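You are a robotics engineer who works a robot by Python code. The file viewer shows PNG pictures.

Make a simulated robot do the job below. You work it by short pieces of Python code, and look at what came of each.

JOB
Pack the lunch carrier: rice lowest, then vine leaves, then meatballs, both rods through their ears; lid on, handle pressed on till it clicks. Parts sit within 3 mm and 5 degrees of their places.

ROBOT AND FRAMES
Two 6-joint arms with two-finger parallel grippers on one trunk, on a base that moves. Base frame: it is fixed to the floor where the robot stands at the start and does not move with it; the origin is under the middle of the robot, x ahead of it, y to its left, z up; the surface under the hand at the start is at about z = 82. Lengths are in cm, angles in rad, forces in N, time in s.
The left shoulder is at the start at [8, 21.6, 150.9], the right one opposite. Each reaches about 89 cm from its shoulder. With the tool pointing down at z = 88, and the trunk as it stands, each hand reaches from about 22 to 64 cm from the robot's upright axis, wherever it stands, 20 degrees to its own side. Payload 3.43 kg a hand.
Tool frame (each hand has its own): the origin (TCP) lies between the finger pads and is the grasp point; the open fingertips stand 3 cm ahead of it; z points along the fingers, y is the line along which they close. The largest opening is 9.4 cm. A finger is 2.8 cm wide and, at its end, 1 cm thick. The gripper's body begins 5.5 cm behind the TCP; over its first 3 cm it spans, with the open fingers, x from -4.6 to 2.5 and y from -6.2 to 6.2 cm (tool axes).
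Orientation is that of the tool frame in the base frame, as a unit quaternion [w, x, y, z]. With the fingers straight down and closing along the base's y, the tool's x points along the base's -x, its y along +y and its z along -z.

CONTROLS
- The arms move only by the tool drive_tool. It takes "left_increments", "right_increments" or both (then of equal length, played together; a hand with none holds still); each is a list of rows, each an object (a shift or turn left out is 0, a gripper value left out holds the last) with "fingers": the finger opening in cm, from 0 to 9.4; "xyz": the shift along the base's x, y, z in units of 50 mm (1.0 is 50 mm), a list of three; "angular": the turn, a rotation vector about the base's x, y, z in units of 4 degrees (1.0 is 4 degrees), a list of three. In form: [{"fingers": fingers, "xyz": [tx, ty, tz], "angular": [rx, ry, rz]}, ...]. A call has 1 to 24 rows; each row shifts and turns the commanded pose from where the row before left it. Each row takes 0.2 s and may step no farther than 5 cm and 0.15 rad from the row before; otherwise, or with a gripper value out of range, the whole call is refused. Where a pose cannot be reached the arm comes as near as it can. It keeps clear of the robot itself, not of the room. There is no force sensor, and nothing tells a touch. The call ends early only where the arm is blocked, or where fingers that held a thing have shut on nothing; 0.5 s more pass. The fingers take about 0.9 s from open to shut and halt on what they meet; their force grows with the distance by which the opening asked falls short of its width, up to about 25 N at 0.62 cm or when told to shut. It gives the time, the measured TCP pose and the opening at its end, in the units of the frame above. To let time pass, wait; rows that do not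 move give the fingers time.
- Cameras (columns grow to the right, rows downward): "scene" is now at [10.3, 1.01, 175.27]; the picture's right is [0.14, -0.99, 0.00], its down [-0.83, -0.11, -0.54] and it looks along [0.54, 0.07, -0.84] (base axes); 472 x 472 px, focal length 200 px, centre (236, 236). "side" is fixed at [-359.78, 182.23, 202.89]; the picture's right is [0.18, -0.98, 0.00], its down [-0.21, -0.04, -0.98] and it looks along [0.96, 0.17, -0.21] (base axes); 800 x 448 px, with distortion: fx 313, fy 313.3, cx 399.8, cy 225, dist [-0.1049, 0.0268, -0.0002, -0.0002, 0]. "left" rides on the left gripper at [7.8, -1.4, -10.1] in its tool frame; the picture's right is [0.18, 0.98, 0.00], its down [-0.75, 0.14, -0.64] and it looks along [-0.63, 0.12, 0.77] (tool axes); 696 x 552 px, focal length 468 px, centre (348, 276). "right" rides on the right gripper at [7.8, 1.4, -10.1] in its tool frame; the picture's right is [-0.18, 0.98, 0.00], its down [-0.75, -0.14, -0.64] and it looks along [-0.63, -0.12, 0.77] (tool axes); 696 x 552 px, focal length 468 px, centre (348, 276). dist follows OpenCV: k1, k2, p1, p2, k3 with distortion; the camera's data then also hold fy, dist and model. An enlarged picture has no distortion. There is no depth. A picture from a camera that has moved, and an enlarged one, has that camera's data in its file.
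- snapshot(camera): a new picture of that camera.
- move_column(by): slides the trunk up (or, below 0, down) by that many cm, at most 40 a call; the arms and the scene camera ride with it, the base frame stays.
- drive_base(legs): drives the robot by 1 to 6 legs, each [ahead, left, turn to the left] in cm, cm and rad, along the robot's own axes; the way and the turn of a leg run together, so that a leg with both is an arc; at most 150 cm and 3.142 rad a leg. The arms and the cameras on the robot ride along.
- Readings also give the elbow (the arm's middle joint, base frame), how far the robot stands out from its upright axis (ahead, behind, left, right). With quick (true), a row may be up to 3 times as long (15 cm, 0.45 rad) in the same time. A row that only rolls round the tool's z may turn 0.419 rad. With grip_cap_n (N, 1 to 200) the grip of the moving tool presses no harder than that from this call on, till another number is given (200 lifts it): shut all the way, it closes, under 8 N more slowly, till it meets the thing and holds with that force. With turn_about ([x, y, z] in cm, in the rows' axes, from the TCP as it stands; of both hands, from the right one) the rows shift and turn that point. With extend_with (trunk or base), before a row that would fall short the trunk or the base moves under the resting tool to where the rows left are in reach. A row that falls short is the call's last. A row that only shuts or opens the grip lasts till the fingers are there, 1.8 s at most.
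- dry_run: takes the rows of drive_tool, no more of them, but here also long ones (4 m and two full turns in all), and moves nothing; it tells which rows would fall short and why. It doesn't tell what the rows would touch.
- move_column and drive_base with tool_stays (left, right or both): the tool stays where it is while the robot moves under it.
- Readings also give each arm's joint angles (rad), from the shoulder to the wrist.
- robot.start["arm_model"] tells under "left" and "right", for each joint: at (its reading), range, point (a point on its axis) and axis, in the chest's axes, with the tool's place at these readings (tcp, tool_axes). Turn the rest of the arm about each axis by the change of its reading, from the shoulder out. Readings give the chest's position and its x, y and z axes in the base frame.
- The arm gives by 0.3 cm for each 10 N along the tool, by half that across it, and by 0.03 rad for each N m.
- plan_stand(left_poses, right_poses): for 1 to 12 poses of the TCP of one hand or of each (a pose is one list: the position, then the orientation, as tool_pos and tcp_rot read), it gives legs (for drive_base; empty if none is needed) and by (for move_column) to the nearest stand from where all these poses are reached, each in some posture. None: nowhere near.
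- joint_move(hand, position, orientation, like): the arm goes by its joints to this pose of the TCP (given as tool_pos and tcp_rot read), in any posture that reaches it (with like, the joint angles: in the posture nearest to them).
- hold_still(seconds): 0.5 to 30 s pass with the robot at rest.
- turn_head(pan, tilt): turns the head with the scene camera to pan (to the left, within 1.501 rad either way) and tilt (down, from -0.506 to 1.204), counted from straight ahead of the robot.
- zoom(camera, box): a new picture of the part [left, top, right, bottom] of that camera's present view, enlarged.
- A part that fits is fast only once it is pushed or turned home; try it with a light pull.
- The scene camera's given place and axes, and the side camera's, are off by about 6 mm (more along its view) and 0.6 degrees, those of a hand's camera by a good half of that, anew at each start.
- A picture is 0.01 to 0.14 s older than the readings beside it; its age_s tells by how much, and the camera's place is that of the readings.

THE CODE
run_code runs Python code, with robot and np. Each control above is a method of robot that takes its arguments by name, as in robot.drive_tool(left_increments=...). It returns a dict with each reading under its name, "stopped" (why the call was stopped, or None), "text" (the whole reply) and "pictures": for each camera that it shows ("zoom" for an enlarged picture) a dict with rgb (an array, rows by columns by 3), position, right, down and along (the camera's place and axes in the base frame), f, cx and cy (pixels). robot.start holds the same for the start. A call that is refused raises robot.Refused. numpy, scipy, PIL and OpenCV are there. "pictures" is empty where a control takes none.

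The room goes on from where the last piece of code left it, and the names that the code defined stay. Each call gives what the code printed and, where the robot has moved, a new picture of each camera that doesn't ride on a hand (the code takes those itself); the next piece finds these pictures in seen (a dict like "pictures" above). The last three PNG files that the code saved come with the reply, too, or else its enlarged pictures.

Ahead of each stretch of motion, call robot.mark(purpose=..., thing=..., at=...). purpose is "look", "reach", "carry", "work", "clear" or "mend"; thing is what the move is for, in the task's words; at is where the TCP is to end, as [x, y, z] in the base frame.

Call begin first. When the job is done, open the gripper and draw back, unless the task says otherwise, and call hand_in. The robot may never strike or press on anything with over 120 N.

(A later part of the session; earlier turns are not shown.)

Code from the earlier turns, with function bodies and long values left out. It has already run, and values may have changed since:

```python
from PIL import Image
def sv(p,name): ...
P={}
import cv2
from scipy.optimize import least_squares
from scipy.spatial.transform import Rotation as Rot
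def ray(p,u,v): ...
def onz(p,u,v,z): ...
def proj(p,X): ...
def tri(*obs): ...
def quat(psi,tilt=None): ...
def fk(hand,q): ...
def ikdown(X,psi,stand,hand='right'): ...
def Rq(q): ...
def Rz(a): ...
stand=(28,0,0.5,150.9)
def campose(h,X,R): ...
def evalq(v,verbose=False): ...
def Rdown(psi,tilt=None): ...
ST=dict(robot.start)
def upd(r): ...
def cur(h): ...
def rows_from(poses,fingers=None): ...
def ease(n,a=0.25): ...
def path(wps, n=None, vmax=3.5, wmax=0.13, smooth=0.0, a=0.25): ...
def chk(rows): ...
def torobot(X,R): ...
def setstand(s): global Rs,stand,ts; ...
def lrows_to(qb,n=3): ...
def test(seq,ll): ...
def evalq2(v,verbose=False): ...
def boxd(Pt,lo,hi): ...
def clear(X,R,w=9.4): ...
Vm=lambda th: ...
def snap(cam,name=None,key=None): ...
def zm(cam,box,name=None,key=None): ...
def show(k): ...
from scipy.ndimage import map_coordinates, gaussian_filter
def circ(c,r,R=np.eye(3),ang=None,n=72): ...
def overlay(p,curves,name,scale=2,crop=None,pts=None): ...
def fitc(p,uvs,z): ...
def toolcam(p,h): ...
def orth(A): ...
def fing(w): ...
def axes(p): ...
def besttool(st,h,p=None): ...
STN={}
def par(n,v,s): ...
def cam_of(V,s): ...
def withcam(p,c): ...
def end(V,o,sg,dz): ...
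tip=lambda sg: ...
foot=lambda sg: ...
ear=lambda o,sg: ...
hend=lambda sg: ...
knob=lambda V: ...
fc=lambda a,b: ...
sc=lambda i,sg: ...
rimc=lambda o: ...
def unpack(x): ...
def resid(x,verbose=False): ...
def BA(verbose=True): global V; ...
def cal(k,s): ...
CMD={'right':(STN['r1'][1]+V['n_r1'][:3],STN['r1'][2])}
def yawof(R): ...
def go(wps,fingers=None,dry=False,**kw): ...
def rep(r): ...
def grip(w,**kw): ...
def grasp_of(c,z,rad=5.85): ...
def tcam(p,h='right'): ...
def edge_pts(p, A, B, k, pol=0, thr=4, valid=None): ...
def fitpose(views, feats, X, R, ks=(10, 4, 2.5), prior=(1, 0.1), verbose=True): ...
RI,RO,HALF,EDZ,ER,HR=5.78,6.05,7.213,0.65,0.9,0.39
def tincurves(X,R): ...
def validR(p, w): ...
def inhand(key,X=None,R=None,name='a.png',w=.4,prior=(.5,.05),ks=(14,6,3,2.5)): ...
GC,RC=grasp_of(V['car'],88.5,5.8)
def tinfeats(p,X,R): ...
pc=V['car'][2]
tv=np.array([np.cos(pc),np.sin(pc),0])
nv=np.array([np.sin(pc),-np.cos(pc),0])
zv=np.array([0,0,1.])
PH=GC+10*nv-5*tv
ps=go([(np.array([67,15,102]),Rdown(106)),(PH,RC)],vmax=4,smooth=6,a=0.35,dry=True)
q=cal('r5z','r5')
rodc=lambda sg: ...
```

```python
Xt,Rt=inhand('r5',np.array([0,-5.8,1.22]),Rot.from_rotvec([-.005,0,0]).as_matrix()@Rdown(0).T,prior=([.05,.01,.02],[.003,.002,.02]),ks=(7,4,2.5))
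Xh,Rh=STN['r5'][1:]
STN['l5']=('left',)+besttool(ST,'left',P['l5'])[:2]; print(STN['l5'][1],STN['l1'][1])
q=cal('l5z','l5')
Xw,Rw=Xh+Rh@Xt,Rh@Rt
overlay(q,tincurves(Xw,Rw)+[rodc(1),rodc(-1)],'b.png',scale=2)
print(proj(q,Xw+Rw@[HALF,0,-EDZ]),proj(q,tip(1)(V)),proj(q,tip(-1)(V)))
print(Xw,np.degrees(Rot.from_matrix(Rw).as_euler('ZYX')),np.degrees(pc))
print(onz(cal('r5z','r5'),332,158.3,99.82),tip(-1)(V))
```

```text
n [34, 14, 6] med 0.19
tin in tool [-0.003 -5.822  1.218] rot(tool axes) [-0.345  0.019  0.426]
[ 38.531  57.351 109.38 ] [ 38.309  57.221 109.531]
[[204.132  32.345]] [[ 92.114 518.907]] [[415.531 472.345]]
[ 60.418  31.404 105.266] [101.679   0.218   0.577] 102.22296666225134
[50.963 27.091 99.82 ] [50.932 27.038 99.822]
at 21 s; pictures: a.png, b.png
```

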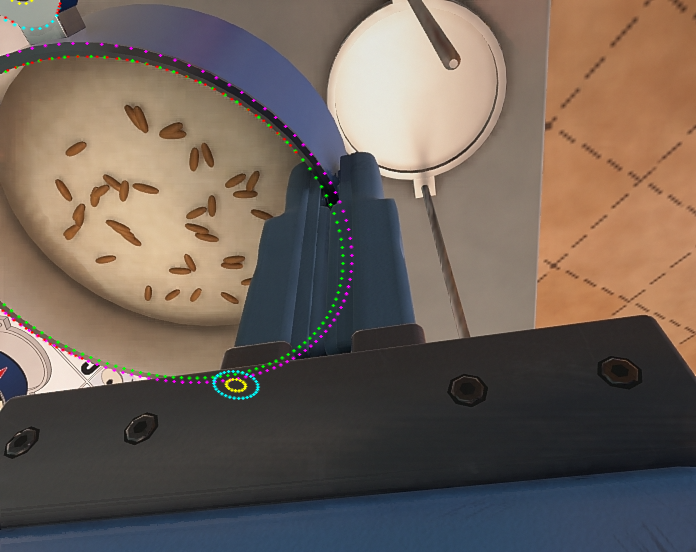

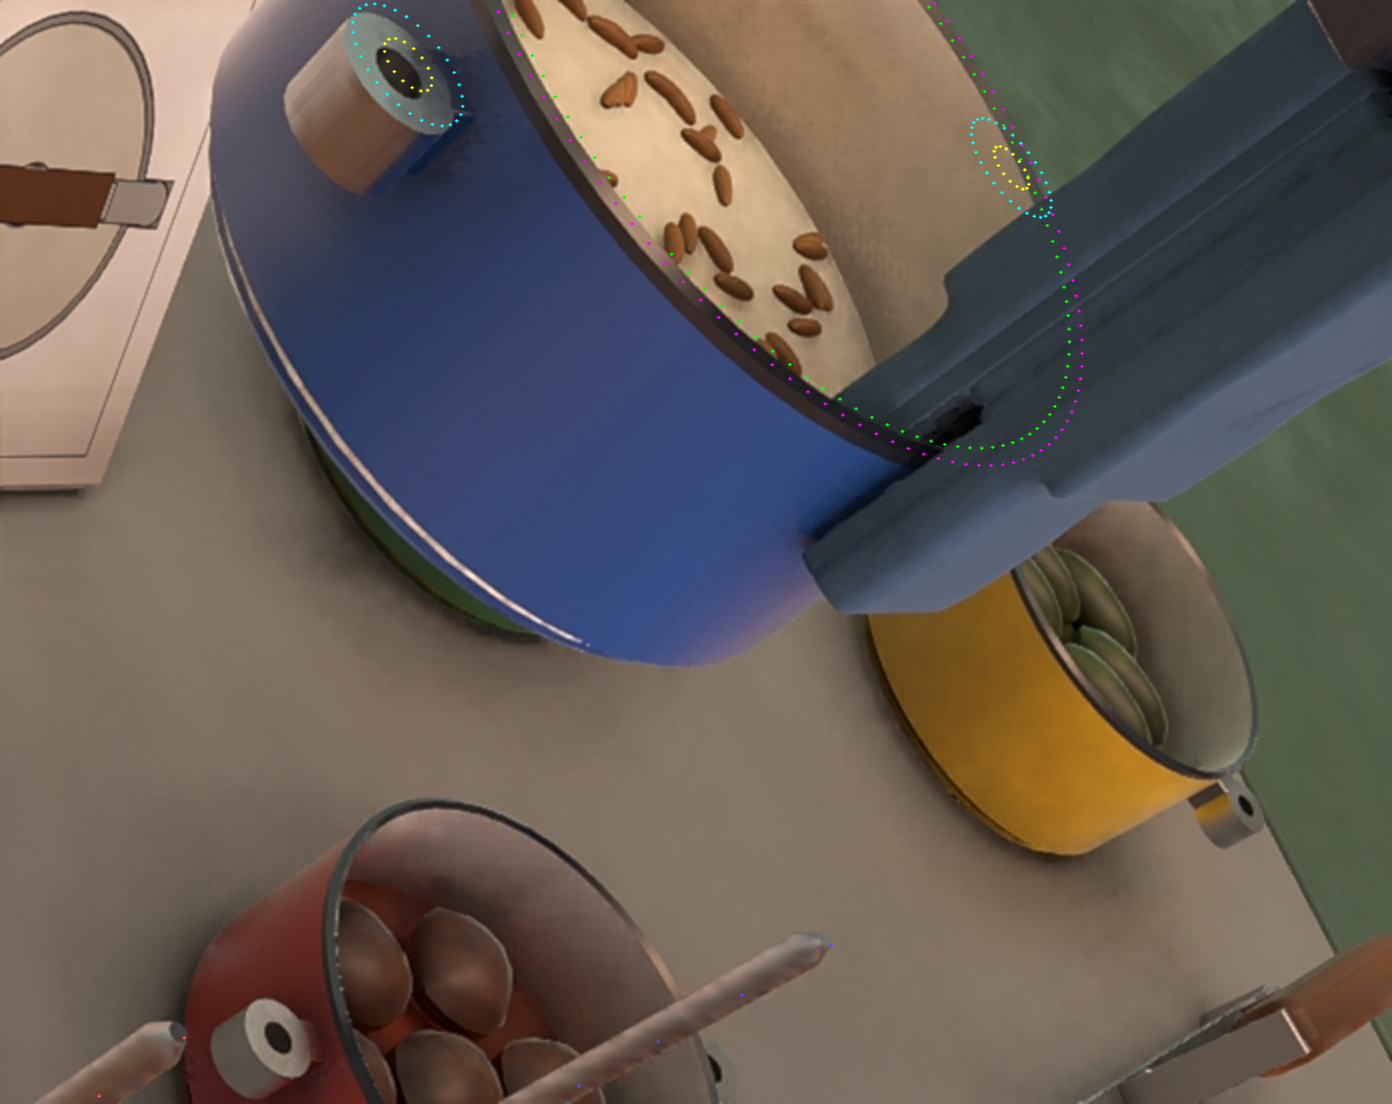

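```python
def target_cmd(Xh,Rh,Xt,Rt,Xd,Rd):
    Rn=Rd@Rt.T; Xn=Xd-Rn@Xt
    return CMD['right'][0]+Xn-Xh, orth(Rn@Rh.T@CMD['right'][1])
CC=np.array([49.42,34.11,0])
XH,RH=target_cmd(Xh,Rh,Xt,Rt,CC+[0,0,102.5],Rz(pc-np.radians(.15)))
print(XH,yawof(RH),RH[:,2])
go([(XH+3*nv+2.6*zv,RH),(XH+1.2*zv,RH),(XH,RH)],vmax=1.8,smooth=1.0,a=0.4)
def look2(n):
    snap('right',None,'r%s'%n); STN['r%s'%n]=('right',)+besttool(ST,'right',P['r%s'%n])[:2]
    snap('left',None,'l%s'%n); STN['l%s'%n]=('left',)+besttool(ST,'left',P['l%s'%n])[:2]
    Image.fromarray(np.hstack([P['l%s'%n]['rgb'],P['r%s'%n]['rgb']])).save('a.png')
look2(6)
zm('left',[430,120,546,212],'b.png','l6z')
zm('right',[0,0,140,111],'c.png','r6z')
```

```text
[ 43.568  32.749 103.775] 102.61740196656433 [ 0.009  0.006 -1.   ]
rows (12, np.float64(1.8), np.float64(0.003))
t 23.5 stopped None cmd [ 43.568  32.749 103.775] read-cmd [ 0.072 -0.149 -0.145] fk-cmd [ 0.163 -0.045 -0.04 ] rot err deg [0.077 0.183 0.006] w 0.36 q [-0.881, 0.401, 0.0, 1.45, -0.007, -1.845, -0.274] chest [21.83, -3.86, 150.92]
at 23 s; pictures: scene, side, a.png, b.png, c.png
```

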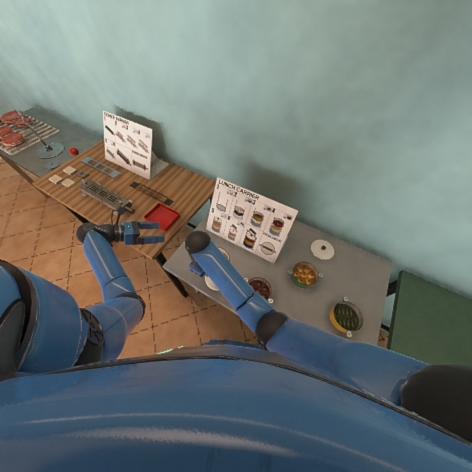

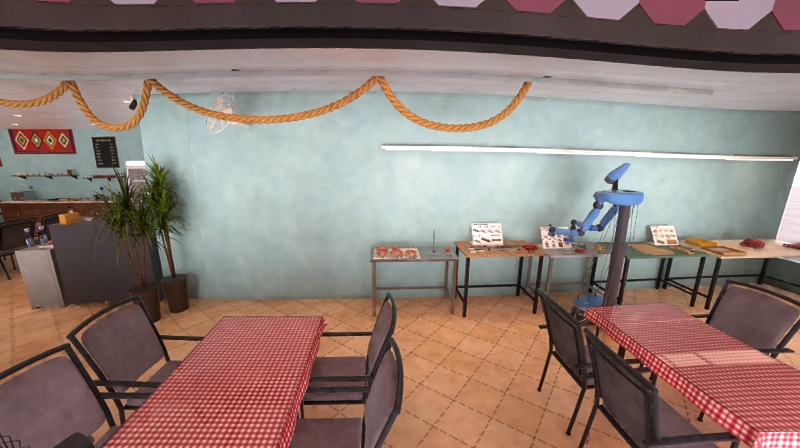

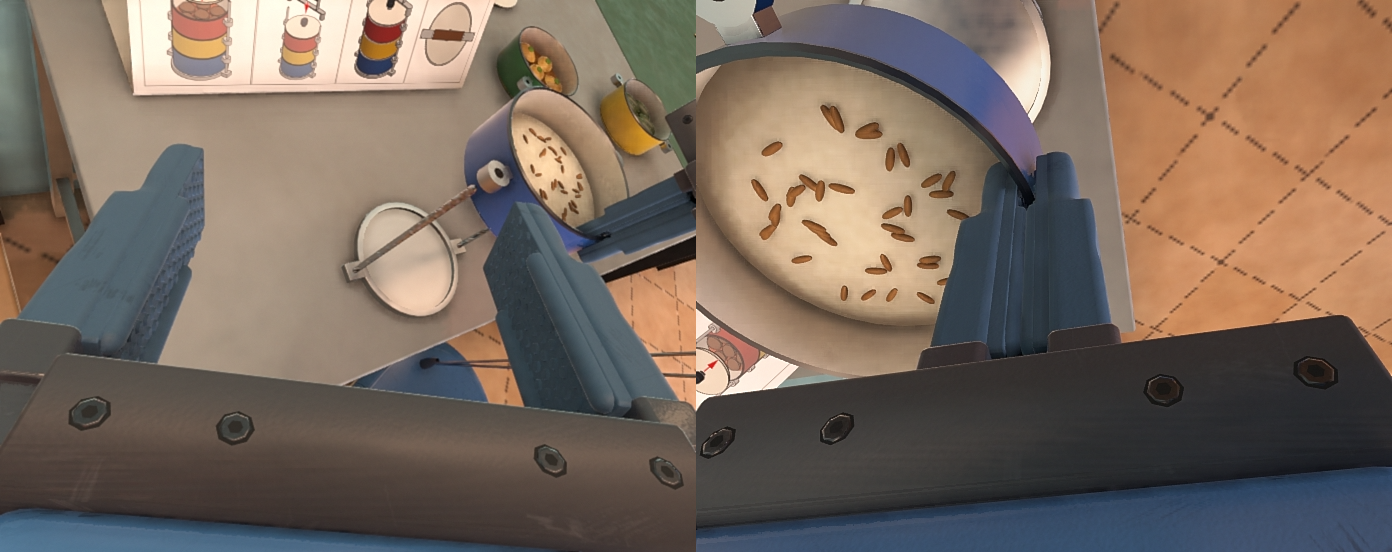

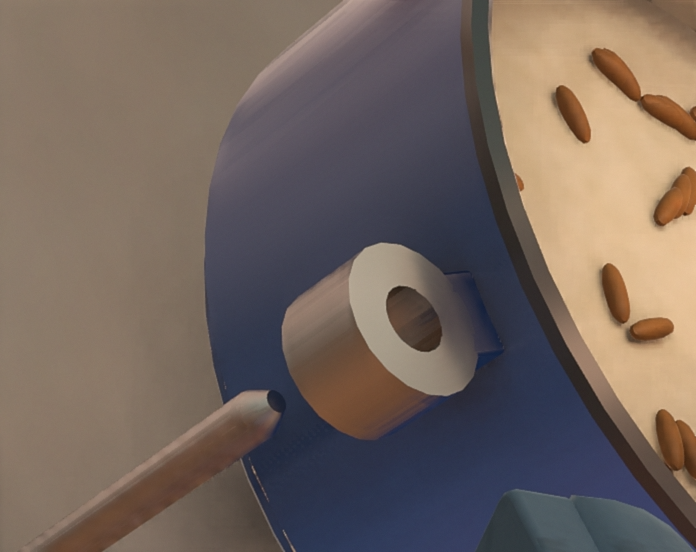

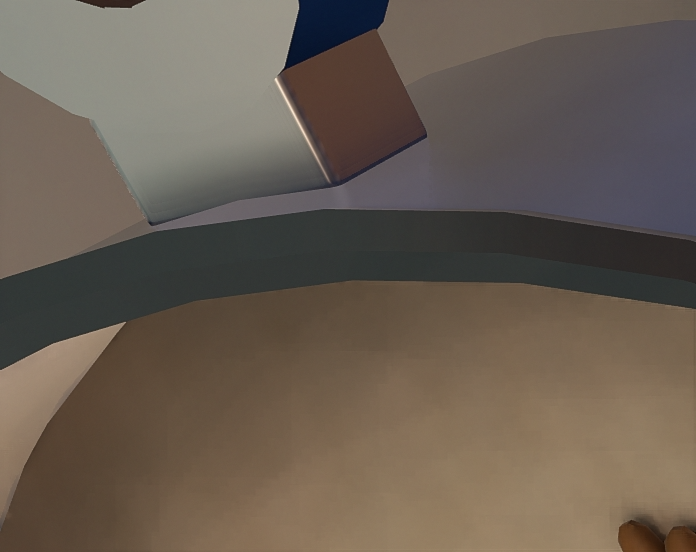

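```python
zm('left',[425,80,655,262],None,'l6t')
zm('left',[325,185,500,325],None,'l6b')
def match(pa,pb,uv,guess,half=22,sr=30):
    s=pb['f']/pa['f']
    A=cv2.cvtColor(pa['rgb'],cv2.COLOR_RGB2GRAY).astype(np.float32);B=cv2.cvtColor(pb['rgb'],cv2.COLOR_RGB2GRAY).astype(np.float32)
    gx,gy=np.meshgrid(np.arange(-half,half+1),np.arange(-half,half+1))
    Tm=map_coordinates(A,[uv[1]-.5+gy/s,uv[0]-.5+gx/s],order=1,mode='nearest').astype(np.float32)
    W=cv2.getRectSubPix(B,(2*(half+sr)+1,)*2,(guess[0]-.5,guess[1]-.5))
    c=cv2.matchTemplate(W,Tm,cv2.TM_CCOEFF_NORMED); j,i=np.unravel_index(c[1:-1,1:-1].argmax(),c[1:-1,1:-1].shape); i+=1;j+=1
    sub=lambda a,b,c_:(a-c_)/(2*(a-2*b+c_))
    return np.array([guess[0]+i-sr+sub(*c[j,i-1:i+2]),guess[1]+j-sr+sub(*c[j-1:j+2,i])]),round(float(c[j,i]),2)
def recam(s,obs):
    # obs: (pic, X world, uv, sigma); small rigid correction of station s
    c0=cam_of(V,s)
    def cm(x): return (c0[0]+x[:3],Rot.from_rotvec(x[3:]).as_matrix()@c0[1])
    f=lambda x:np.concatenate([(proj(withcam(p,cm(x)),X)[0]-uv)/sg for p,X,uv,sg in obs]+[x/np.r_[[.12]*3,[.002]*3]])
    r=least_squares(f,np.zeros(6)); print('recam',r.x,'res',r.fun[:-6].round(1))
    return cm(r.x)
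qa_=cal('lbase1','l1'); obs=[(P['l6z'],tip(1)(V),np.array([276,401.]),1.5)]
for uv in [(97,369),(78,308),(553,259),(157,356)]:
    X=onz(qa_,*uv,82.76); m_,c_=match(P['lbase1'],P['l6b'],uv,np.array(uv)+[5,4.]); print(m_,c_); obs.append((P['l6b'],X,m_,1.5))
qb_=cal('l1','l1')
for uv,z_ in [((140,90),82.5),((455,83),82.5),((634,207),84)]:
    X=onz(qb_,*uv,z_); m_,c_=match(P['l1'],P['l6'],uv,np.array(uv,float),half=14,sr=6); print(m_,c_); obs.append((P['l6'],X,m_,.5))
cl=recam('l6',obs)
Xh,Rh=STN['r6'][1:]; Xw,Rw=Xh+Rh@Xt,Rh@Rt
def earerr(Xw,Rw,dz=2.1):
    for sg,nm in((1,'L'),(-1,'R')):
        d=Xw+Rw@[sg*HALF,0,-dz]-tip(sg)(V); print('  ear',nm,'n %.3f t %.3f gap %.2f'%(d@nv,d@tv,d[2]))
    print('  ypr',np.degrees(Rot.from_matrix(Rw).as_euler('ZYX')))
print('by kinematics'); earerr(Xw,Rw)
views=[(withcam(P[k],cl),validR(tcam(P[k],'left'),9.4)) for k in('l6t','l6z')]
X2,R2,M=fitpose(views,tinfeats,Xw,Rw,prior=(.2,[.006,.006,.02]),ks=(3,2,1.2))
print('by left camera'); earerr(X2,R2)
overlay(views[0][0],tincurves(X2,R2)+[rodc(1),rodc(-1)],'a.png',scale=2)
overlay(views[1][0],tincurves(X2,R2)+[rodc(1),circ([HALF,0,-2.05],ER)@R2.T+X2,np.linspace(tip(1)(V),tip(1)(V)+3*zv,13)],'b.png',scale=1)
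```

```text
[101.937 373.825] 0.8
[ 82.788 312.203] 0.96
[557.904 262.812] 0.84
[161.941 360.81 ] 0.9
[141.032  90.723] 0.99
[455.862  83.506] 0.99
[635.002 203.715] 0.39
recam [ 0.038 -0.037  0.038  0.001 -0.    -0.005] res [-0.5  0.1  0.8 -0.4  0.7 -0.1  0.3 -1.6  0.8 -0.6 -1.3  0.7 -0.3 -1.8 -0.1  5.3]
by kinematics
  ear L n -0.014 t -0.086 gap 0.56
  ear R n -0.024 t -0.086 gap 0.48
  ypr [102.184  -0.303  -0.057]
n [16, 55, 60, 40, 29, 6, 60, 40] med 0.14
by left camera
  ear L n 0.016 t -0.356 gap 0.34
  ear R n -0.002 t -0.357 gap 0.33
  ypr [102.152  -0.056  -1.198]
at 23 s; pictures: a.png, b.png
```

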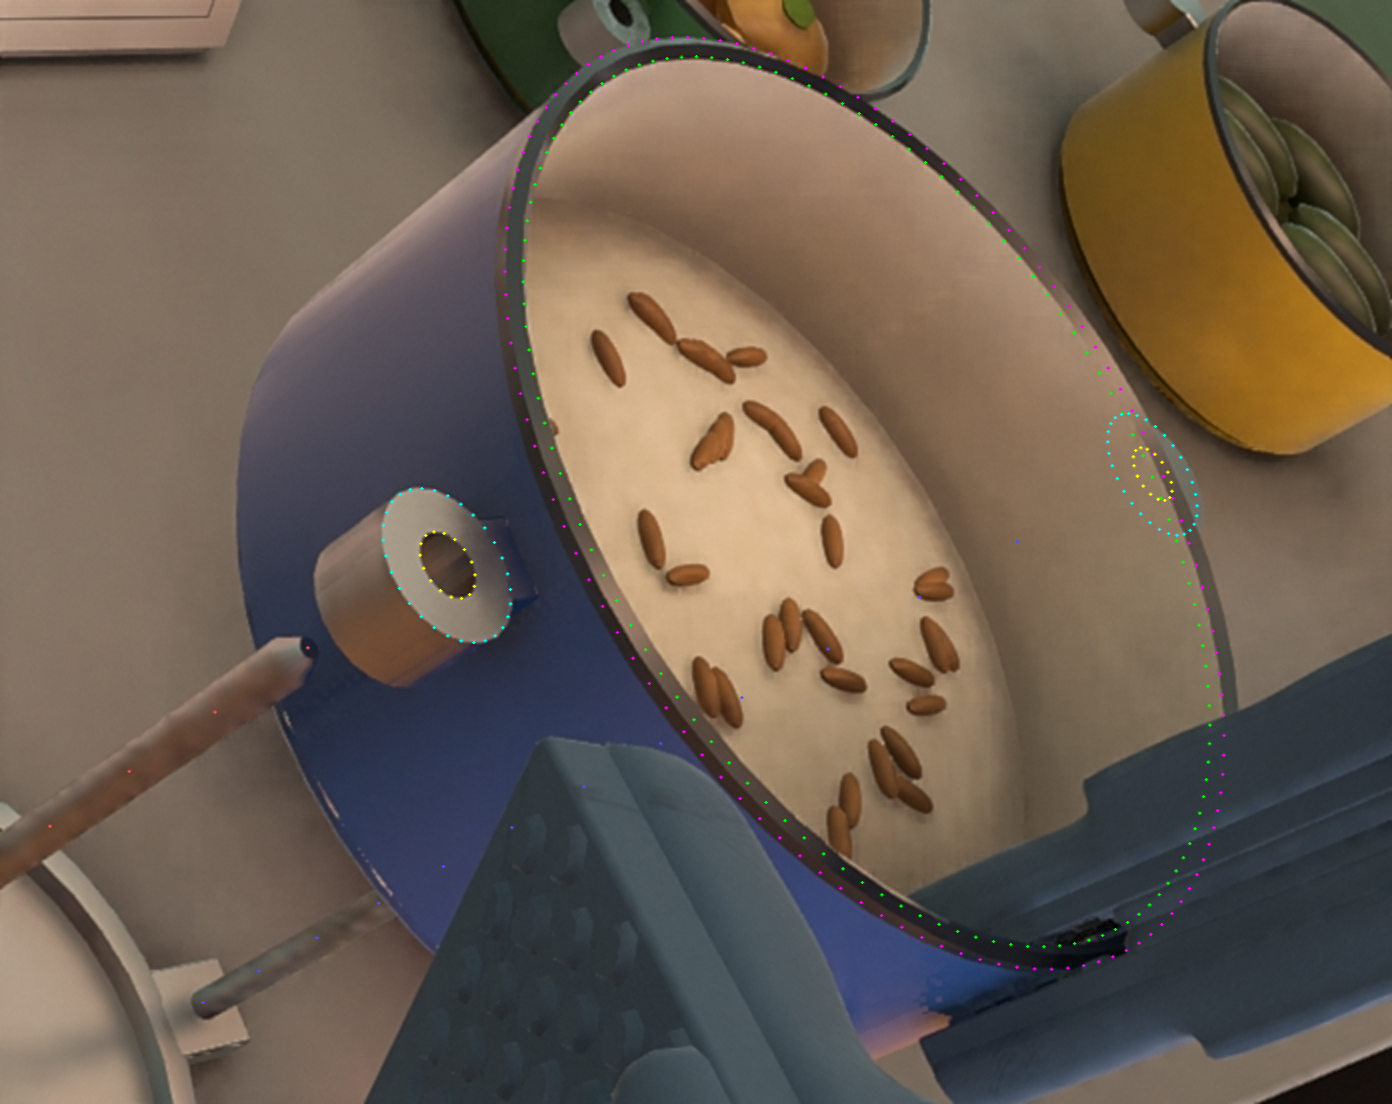

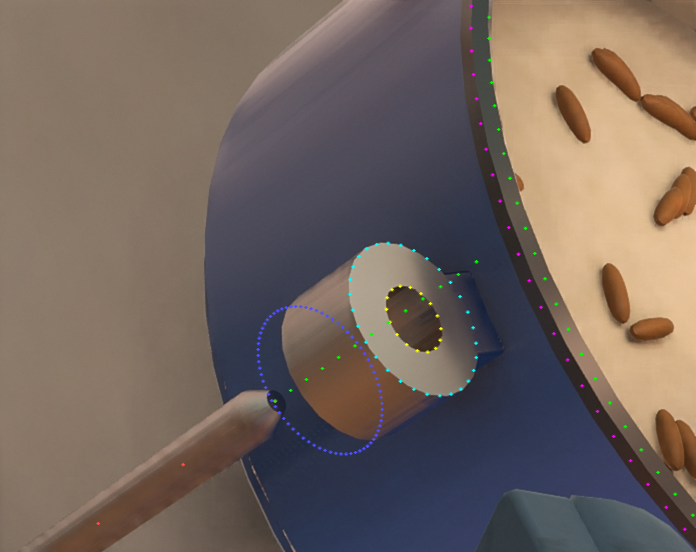

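```python
XA=XH+0.07*nv+0.05*tv
go([(XA-0.5*zv,RH),(XA-1.7*zv,RH)],n=6,a=0.3)
look2(7)
zm('left',[430,120,546,212],'b.png','l7z')
def inhand_shift(ka,kb,pts=((60,22),(136,118),(75,222),(183,267))):
    print('in-hand shift px',[ (match(P[ka],P[kb],uv,np.array(uv,float),half=16,sr=14)[0]-uv).round(1).tolist() for uv in pts])
inhand_shift('r6','r7')
```

```text
rows (6, np.float64(0.41), np.float64(0.0))
t 24.8 stopped None cmd [ 43.626  32.813 102.075] read-cmd [0.084 0.107 0.045] fk-cmd [0.175 0.142 0.122] rot err deg [ 0.163  0.177 -0.012] w 0.36 q [-0.88, 0.4, 0.0, 1.403, -0.007, -1.794, -0.274] chest [21.84, -3.85, 150.92]
in-hand shift px [[-0.0, -0.1], [-0.0, 0.0], [0.0, 0.0], [-0.0, -0.0]]
at 25 s; pictures: scene, side, a.png, b.png
```

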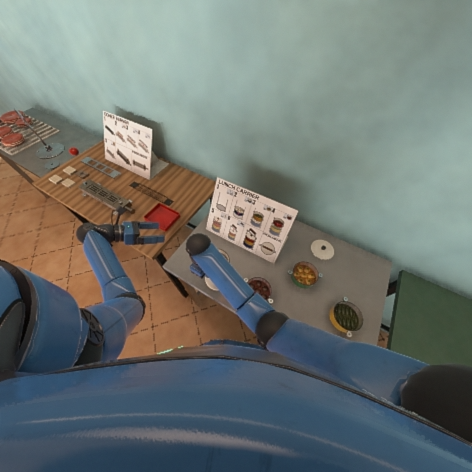

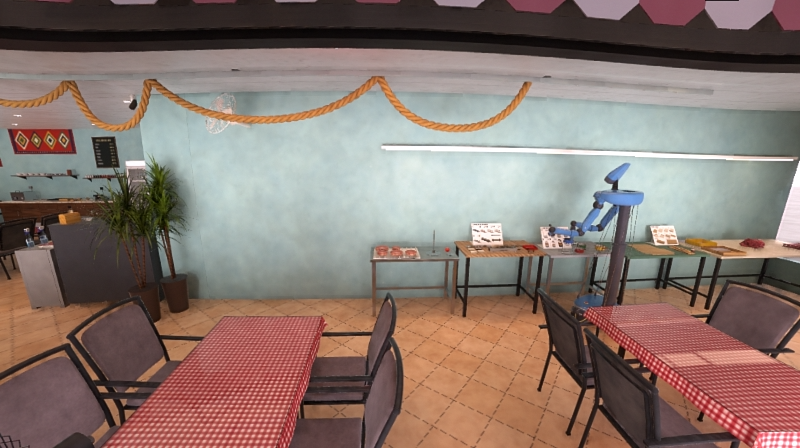

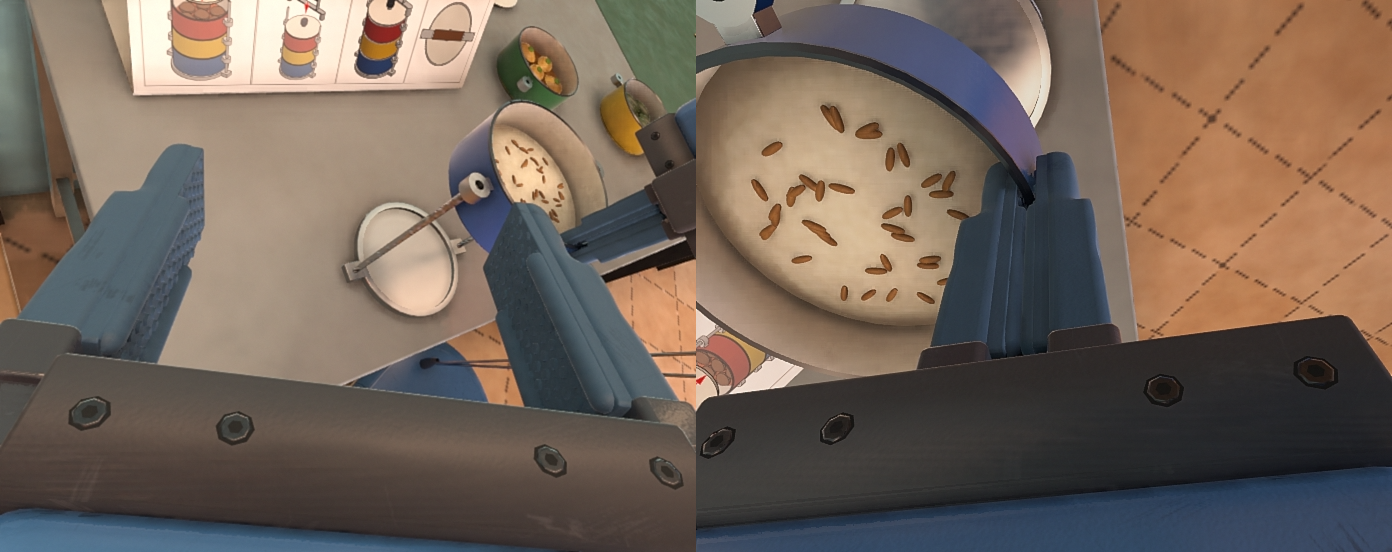

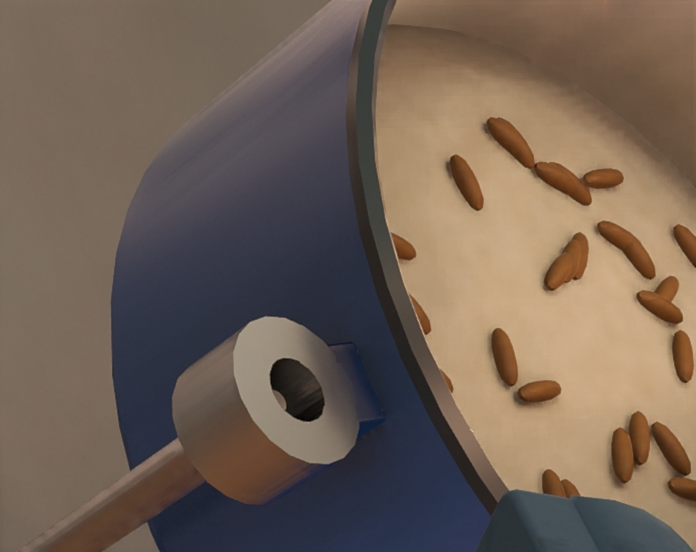

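```python
XD=XA.copy(); XD[2]=88.6
go([(XD,RH)],vmax=1.2,a=0.3)
look2(8)
zm('left',[325,150,520,325],'b.png','l8b')
zm('side',[545,205,605,260],'c.png','side8')
inhand_shift('r7','r8')
```

```text
rows (17, np.float64(1.13), np.float64(0.0))
t 28.8 stopped None cmd [43.626 32.813 88.6  ] read-cmd [ 0.184  0.117 -0.06 ] fk-cmd [0.121 0.064 0.035] rot err deg [0.106 0.18  0.023] w 0.36 q [-0.881, 0.452, 0.0, 0.89, -0.007, -1.335, -0.271] chest [21.84, -3.86, 150.92]
in-hand shift px [[-0.0, 0.0], [-0.0, 0.0], [-0.0, 0.0], [0.0, -0.0]]
at 29 s; pictures: scene, side, a.png, b.png, c.png
```

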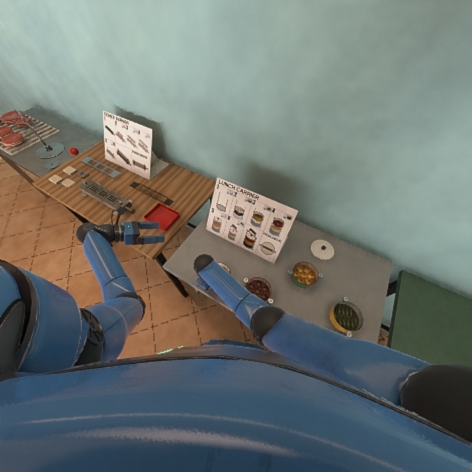

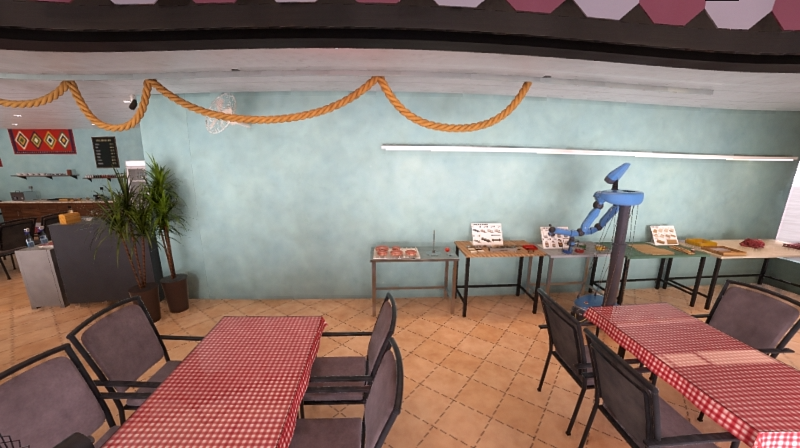

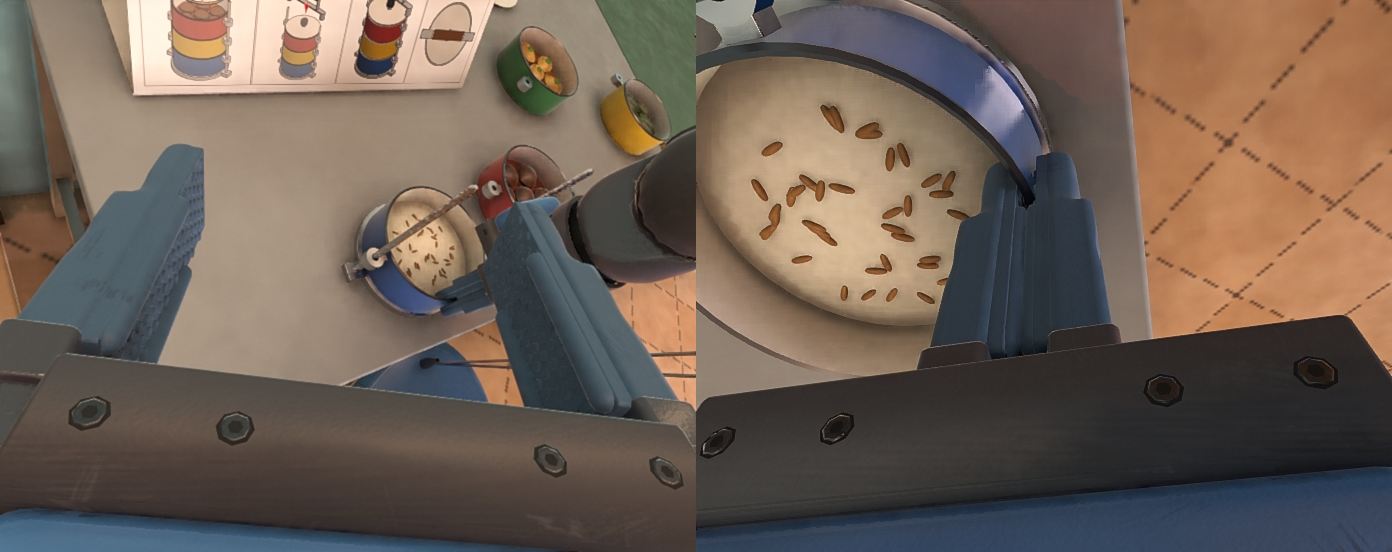

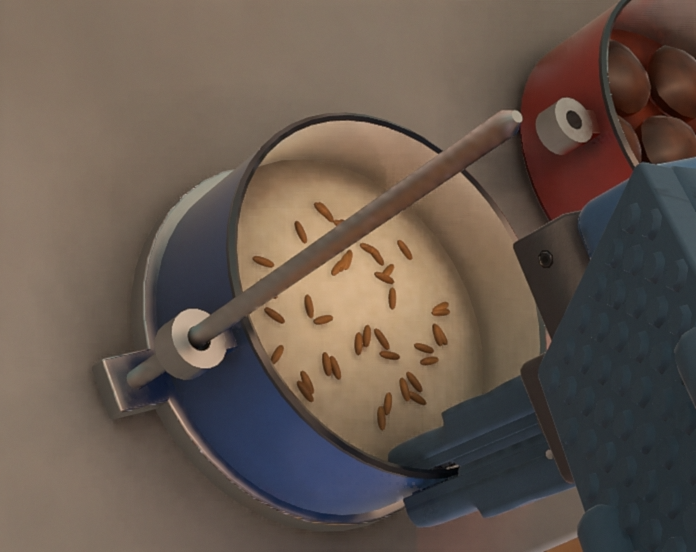

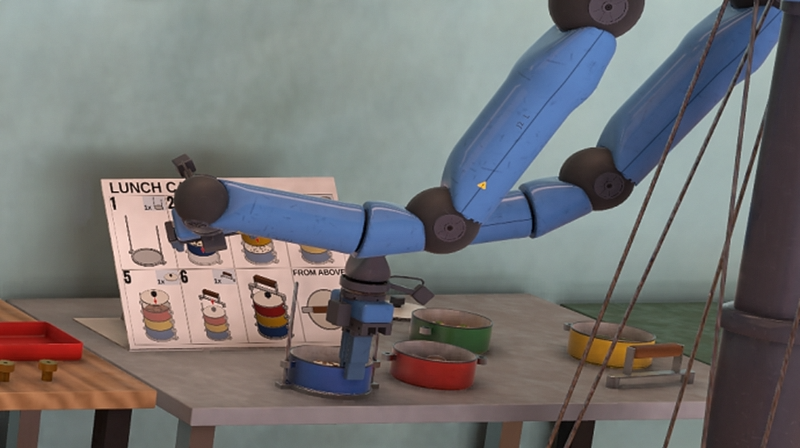

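```python
q=cal('ryel','r0')
for z_ in (83.5,84,84.5): print('sauce',z_,fitc(q,[(152,275),(165,320),(195,360),(340,421),(450,400),(520,345),(548,290)],z_))
G,RG=grasp_of(V['yel'],88.3,5.88); print(G)
up=XD.copy(); up[2]=101
wps=[(up,RC),(up-13*tv+0.0*nv,Rdown(92)),(G+[0,0,8],RG),(G,RG)]
ps=go(wps,vmax=4.6,smooth=3,a=0.18,dry=True)
rods=np.concatenate([rodc(1),rodc(-1)])
print([float(round(clear(X,R,3),1)) for X,R in ps]); print(np.array([X for X,R in ps])[-7:])
```

```text
sauce 83.5 (array([ 75.992, -18.637]), np.float64(5.792), 0.034)
sauce 84 (array([ 75.604, -18.539]), np.float64(5.698), 0.034)
sauce 84.5 (array([ 75.216, -18.442]), np.float64(5.605), 0.033)
[ 72.392 -13.609  88.3  ]
rows (20, np.float64(4.51), np.float64(0.107))
every row is in reach
[1.9, 2.0, 1.9, 2.6, 5.0, 3.4, 2.3, 4.6, 8.3, 10.4, 12.2, 14.9, 18.5, 22.6, 27.0, 31.6, 36.4, 39.5, 39.5, 39.5, 39.5]
[[ 65.138  -4.207  97.611]
 [ 67.878  -7.759  97.116]
 [ 70.619 -11.31   96.62 ]
 [ 72.369 -13.579  93.94 ]
 [ 72.392 -13.609  90.807]
 [ 72.392 -13.609  88.927]
 [ 72.392 -13.609  88.3  ]]
at 29 s; pictures: scene, side
```

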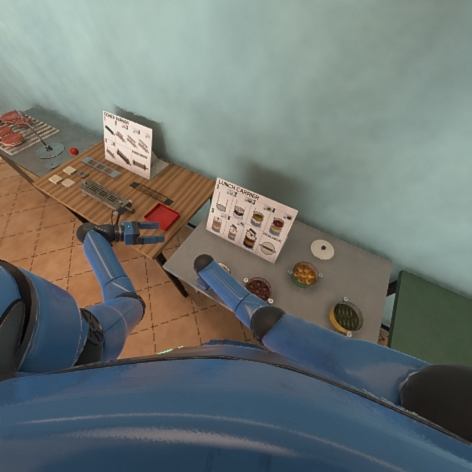

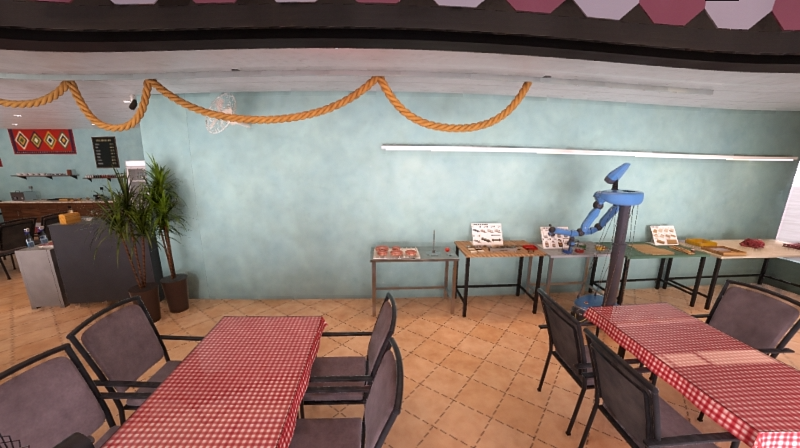

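```python
OFF=np.array([0.14,0.02,-0.06])
go([(XD-0.15*zv,RH)],n=1)
up=XD.copy(); up[2]=101; up=up-2*tv
robot.mark(purpose='clear',thing='rice tin',at=up.tolist())
grip(3.0)
go([(XD+9*zv,RC),(up,RC)],vmax=3.2,smooth=2,a=0.35)
robot.mark(purpose='reach',thing='vine leaves tin',at=G.tolist())
go([(up-11*tv,Rdown(92)),(G-OFF+[-1,1.3,8],RG),(G-OFF+5*zv,RG)],vmax=4.2,smooth=4,a=0.3)
look2(9)
zm('scene',[195,240,280,320],'b.png','s9base')
def tin_from(key,c,w=3,name='c.png'):
    Xh,Rh=STN[key][1:]; p=tcam(P[key])
    X,R,M=fitpose([(p,validR(p,w))],tinfeats,Rh.T@(np.array([*c[:2],86.89])-Xh),Rh.T@Rz(c[2]),prior=([.3,.3,.08],[.002,.002,.02]),ks=(7,4,2.5))
    print('tin in tool',X,'rot',np.degrees(Rot.from_matrix(R@Rdown(0)).as_rotvec()),'world',Xh+Rh@X,np.degrees(Rot.from_matrix(Rh@R).as_euler('ZYX')))
    overlay(p,tincurves(X,R),name,scale=2,crop=(0,0,480,400)); return X,R
Xy,Ry=tin_from('r9',V['yel'])
```

```text
rows (1, np.float64(0.15), np.float64(0.0))
t 29.2 stopped None cmd [43.626 32.813 88.45 ] read-cmd [ 0.134  0.047 -0.06 ] fk-cmd [0.111 0.004 0.016] rot err deg [0.051 0.182 0.024] w 0.36 q [-0.881, 0.454, 0.0, 0.881, -0.007, -1.33, -0.271] chest [21.83, -3.87, 150.92]
t 29.9 stopped None cmd [43.626 32.813 88.45 ] read-cmd [ 0.144  0.097 -0.09 ] fk-cmd [0.113 0.132 0.079] rot err deg [ 0.113  0.232 -0.018] w 2.96 q [-0.88, 0.457, 0.0, 0.878, -0.005, -1.328, -0.271] chest [21.81, -3.88, 150.92]
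rows (7, np.float64(2.86), np.float64(0.004))
t 32.0 stopped None cmd [ 44.049  30.858 101.   ] read-cmd [ 0.171 -0.098 -0.13 ] fk-cmd [ 0.144 -0.051 -0.024] rot err deg [ 0.133  0.002 -0.037] w 2.96 q [-0.866, 0.339, 0.0, 1.457, 0.0, -1.794, -0.279] chest [21.81, -3.88, 150.92]
rows (19, np.float64(4.13), np.float64(0.102))
t 36.1 stopped None cmd [ 72.252 -13.629  93.36 ] read-cmd [ 0.118 -0.041 -0.12 ] fk-cmd [ 0.039 -0.067 -0.063] rot err deg [ 0.193 -0.202 -0.024] w 2.96 q [0.552, -0.12, 0.0, 1.784, 0.003, -1.662, -0.501] chest [21.81, -3.9, 150.92]
n [47, 81] med 0.22
tin in tool [-0.034 -5.86   6.265] rot [-0.46   0.636 -0.042] world [ 75.646 -18.494  86.976] [33.763  0.38   0.526]
at 36 s; pictures: scene, side, a.png, b.png, c.png
```

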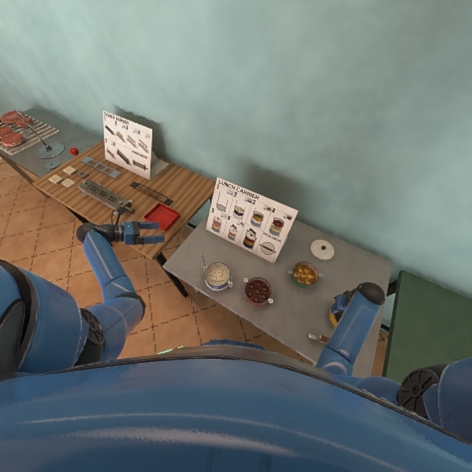

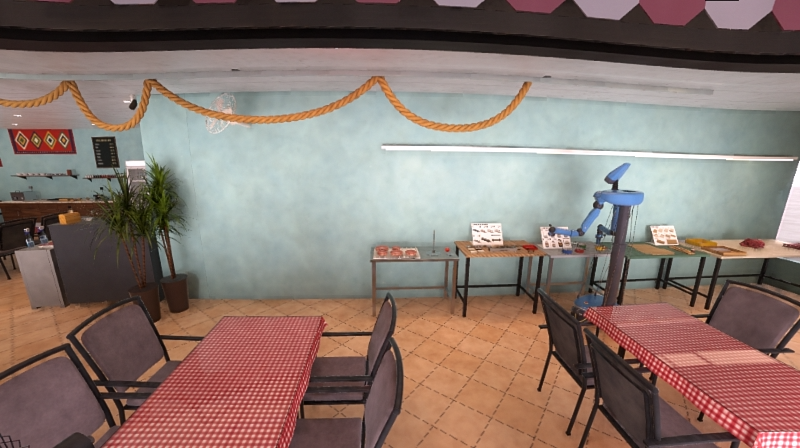

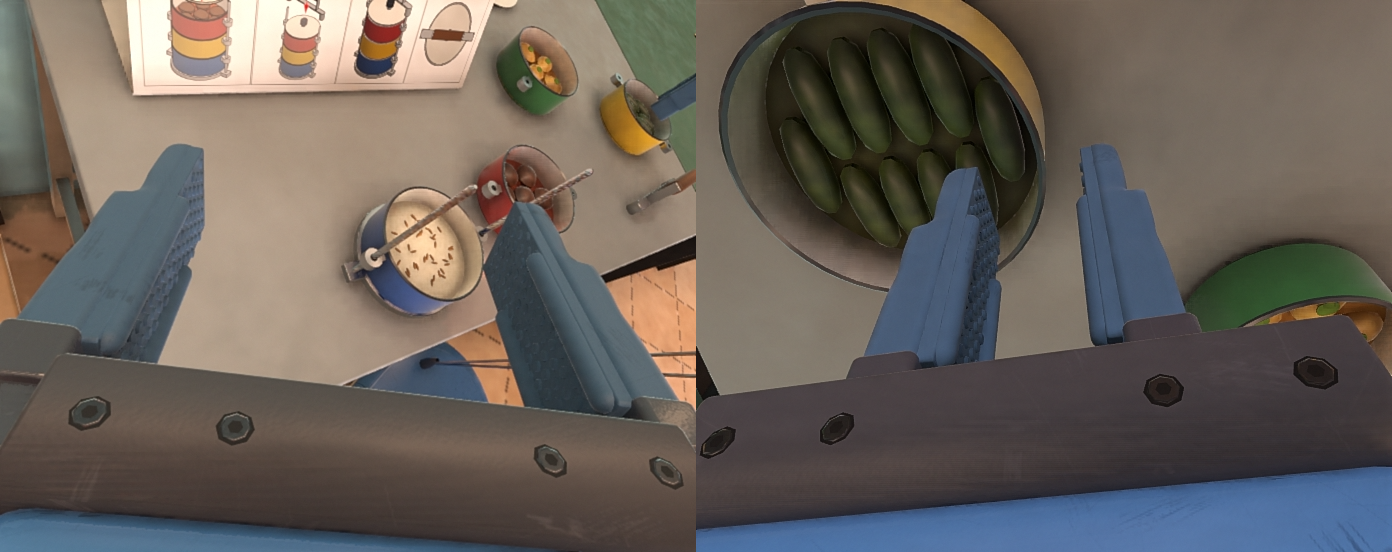

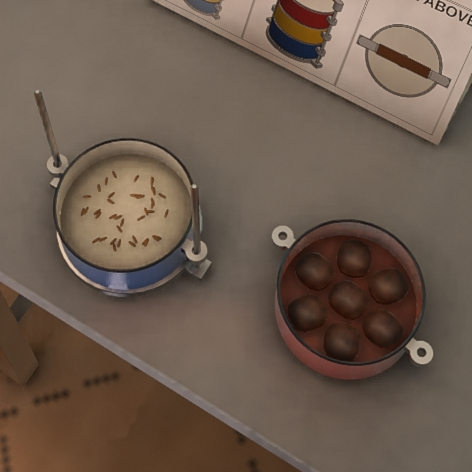

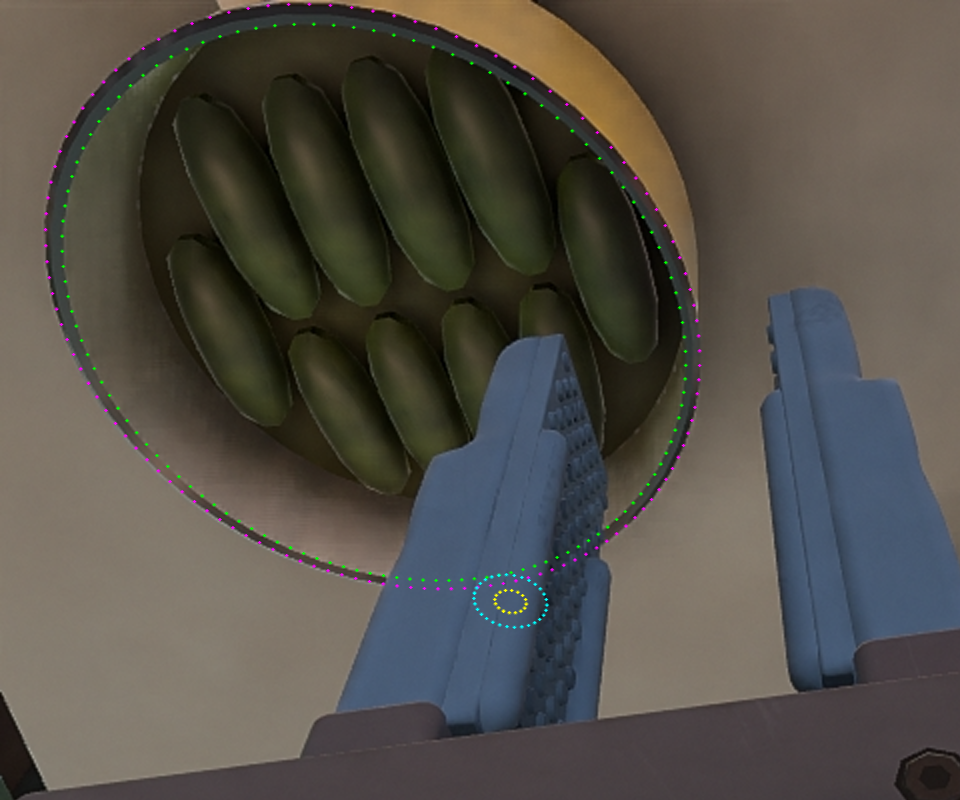

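```python
zm('left',[325,150,520,325],None,'l9b'); zm('left',[445,130,610,260],None,'l9t')
Gc=G-OFF+RG@[-0.03,-0.03,0]
r=go([(Gc,RG)],vmax=1.4,a=0.4)
dz=ST['right_tool_pos'][2]-Gc[2]
assert r['stopped'] is None and dz<0.15
grip(0)
Xt,Rt=inhand('r10',np.array([0,-5.81,1.35]),Rdown(0).T,prior=([.05,.01,.1],[.002,.002,.02]),ks=(7,4,2.5))
```

```text
rows (6, np.float64(1.34), np.float64(0.0))
t 37.6 stopped None cmd [ 72.294 -13.637  88.36 ] read-cmd [ 0.026  0.017 -0.15 ] fk-cmd [ 0.105  0.007 -0.005] rot err deg [ 0.202 -0.283 -0.036] w 2.96 q [0.55, -0.105, 0.0, 1.614, 0.003, -1.504, -0.499] chest [21.82, -3.91, 150.92]
t 38.4 stopped None cmd [ 72.294 -13.637  88.36 ] read-cmd [ 0.086 -0.033  0.01 ] fk-cmd [0.077 0.048 0.062] rot err deg [ 0.17  -0.231  0.023] w 0.34 q [0.548, -0.105, 0.0, 1.616, 0.002, -1.508, -0.499] chest [21.82, -3.91, 150.92]
n [34, 12, 6] med 0.2
tin in tool [-0.001 -5.811  1.409] rot(tool axes) [-0.035  0.011 -0.011]
at 38 s; pictures: scene, side, a.png
```

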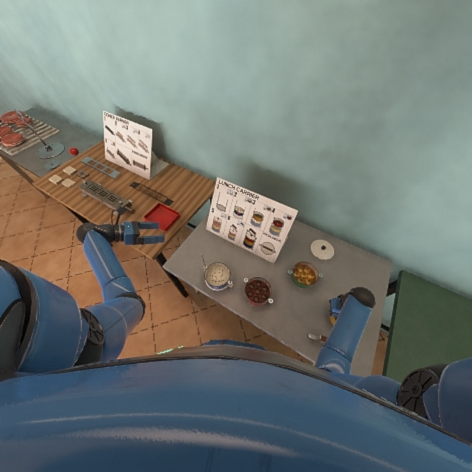

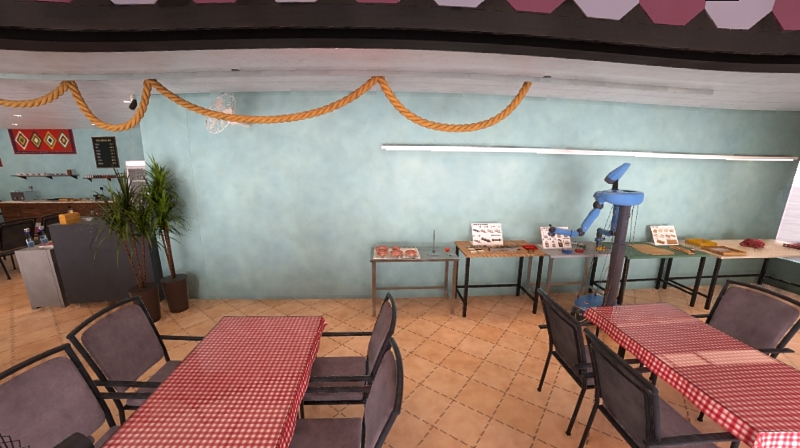

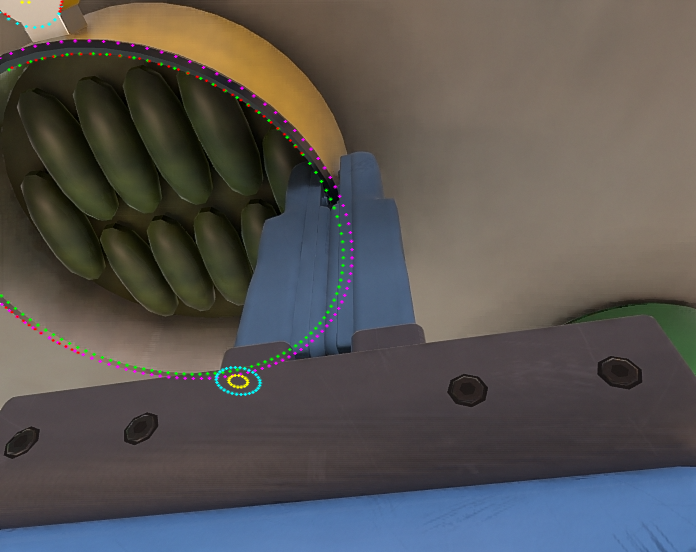

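```python
for uv in [(112,240),(605,172),(202,242)]:
    print(match(P['ltips'],P['l9t'],uv,np.array(uv,float),half=16)[0]-uv)
for uv in [(39,94),(196,188),(283,235),(422,351),(205,270)]:
    print('scene',match(P['s1base'],P['s9base'],uv,np.array(uv,float),half=7,sr=5)[0]-uv)
XtB=np.array([-0.003,-5.822,1.218]); RtB=Rot.from_rotvec(np.radians([-0.345,0.019,0.426])).as_matrix()@Rdown(0).T
TINX=XA+RH@XtB; TINR=RH@RtB   # tin pose (command frame) at hover that threaded
def hover_for(Xt,Rt):
    R=TINR@Rt.T; return TINX-R@Xt,R
Xt2=Xt+[0,0,0.04]; Rt2=Rot.from_rotvec([-.0055,0,0]).as_matrix()@Rt
XH2,RH2=hover_for(Xt2,Rt2); print(XH2,yawof(RH2))
def tinclear(X,R,Xt,Rt):
    Pt=(rods-(X+R@Xt))@(R@Rt)
    def cyl(c,r,z0,z1): return np.hypot(np.maximum(0,np.linalg.norm(Pt[:,:2]-c,axis=1)-r-.3),np.maximum(0,np.maximum(z0-Pt[:,2],Pt[:,2]-z1))).min()
    return min(cyl([0,0],RO,-4.9,0),cyl([HALF,0],ER,-1.7,-.6),cyl([-HALF,0],ER,-1.7,-.6))
def at(X,n,t,z): Y=X+n*nv+t*tv; Y[2]=z; return Y
wps=[(Gc+9*zv,RG),(at(XH2,14,-13,103.5),Rdown(95)),(at(XH2,7,-1.5,107),RH2),(at(XH2,0,0,106.8),RH2),(XH2,RH2)]
ps=go(wps,vmax=4.3,wmax=0.13,smooth=2.5,a=0.25,dry=True)
print([float(round(tinclear(X,R,Xt2,Rt2),1)) for X,R in ps]); print(np.array([X for X,R in ps])[-7:]); print(min(ikdown(X,yawof(R),stand)[0][5] for X,R in ps))
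```

```text
[8.966 7.238]
[8.108 6.905]
[4.426 3.19 ]
scene [-1.097  1.11 ]
scene [-0.735  1.505]
scene [-0.64   0.851]
scene [-0.447  1.148]
scene [-0.865  1.758]
[ 43.624  32.86  104.006] 102.18084844419172
rows (22, np.float64(4.25), np.float64(0.116))
every row is in reach
[45.3, 45.3, 45.3, 45.3, 45.4, 43.9, 39.8, 35.6, 31.3, 27.1, 22.9, 18.9, 15.0, 11.5, 8.5, 5.4, 3.2, 2.4, 1.4, 0.9, 0.9, 0.8, 0.8]
[[ 54.134  29.351 105.736]
 [ 51.22   32.115 106.719]
 [ 47.893  32.869 106.919]
 [ 45.203  32.863 106.743]
 [ 43.792  32.86  105.525]
 [ 43.624  32.86  104.392]
 [ 43.624  32.86  104.006]]
-1.9316633717599228
at 38 s; pictures: scene, side
```

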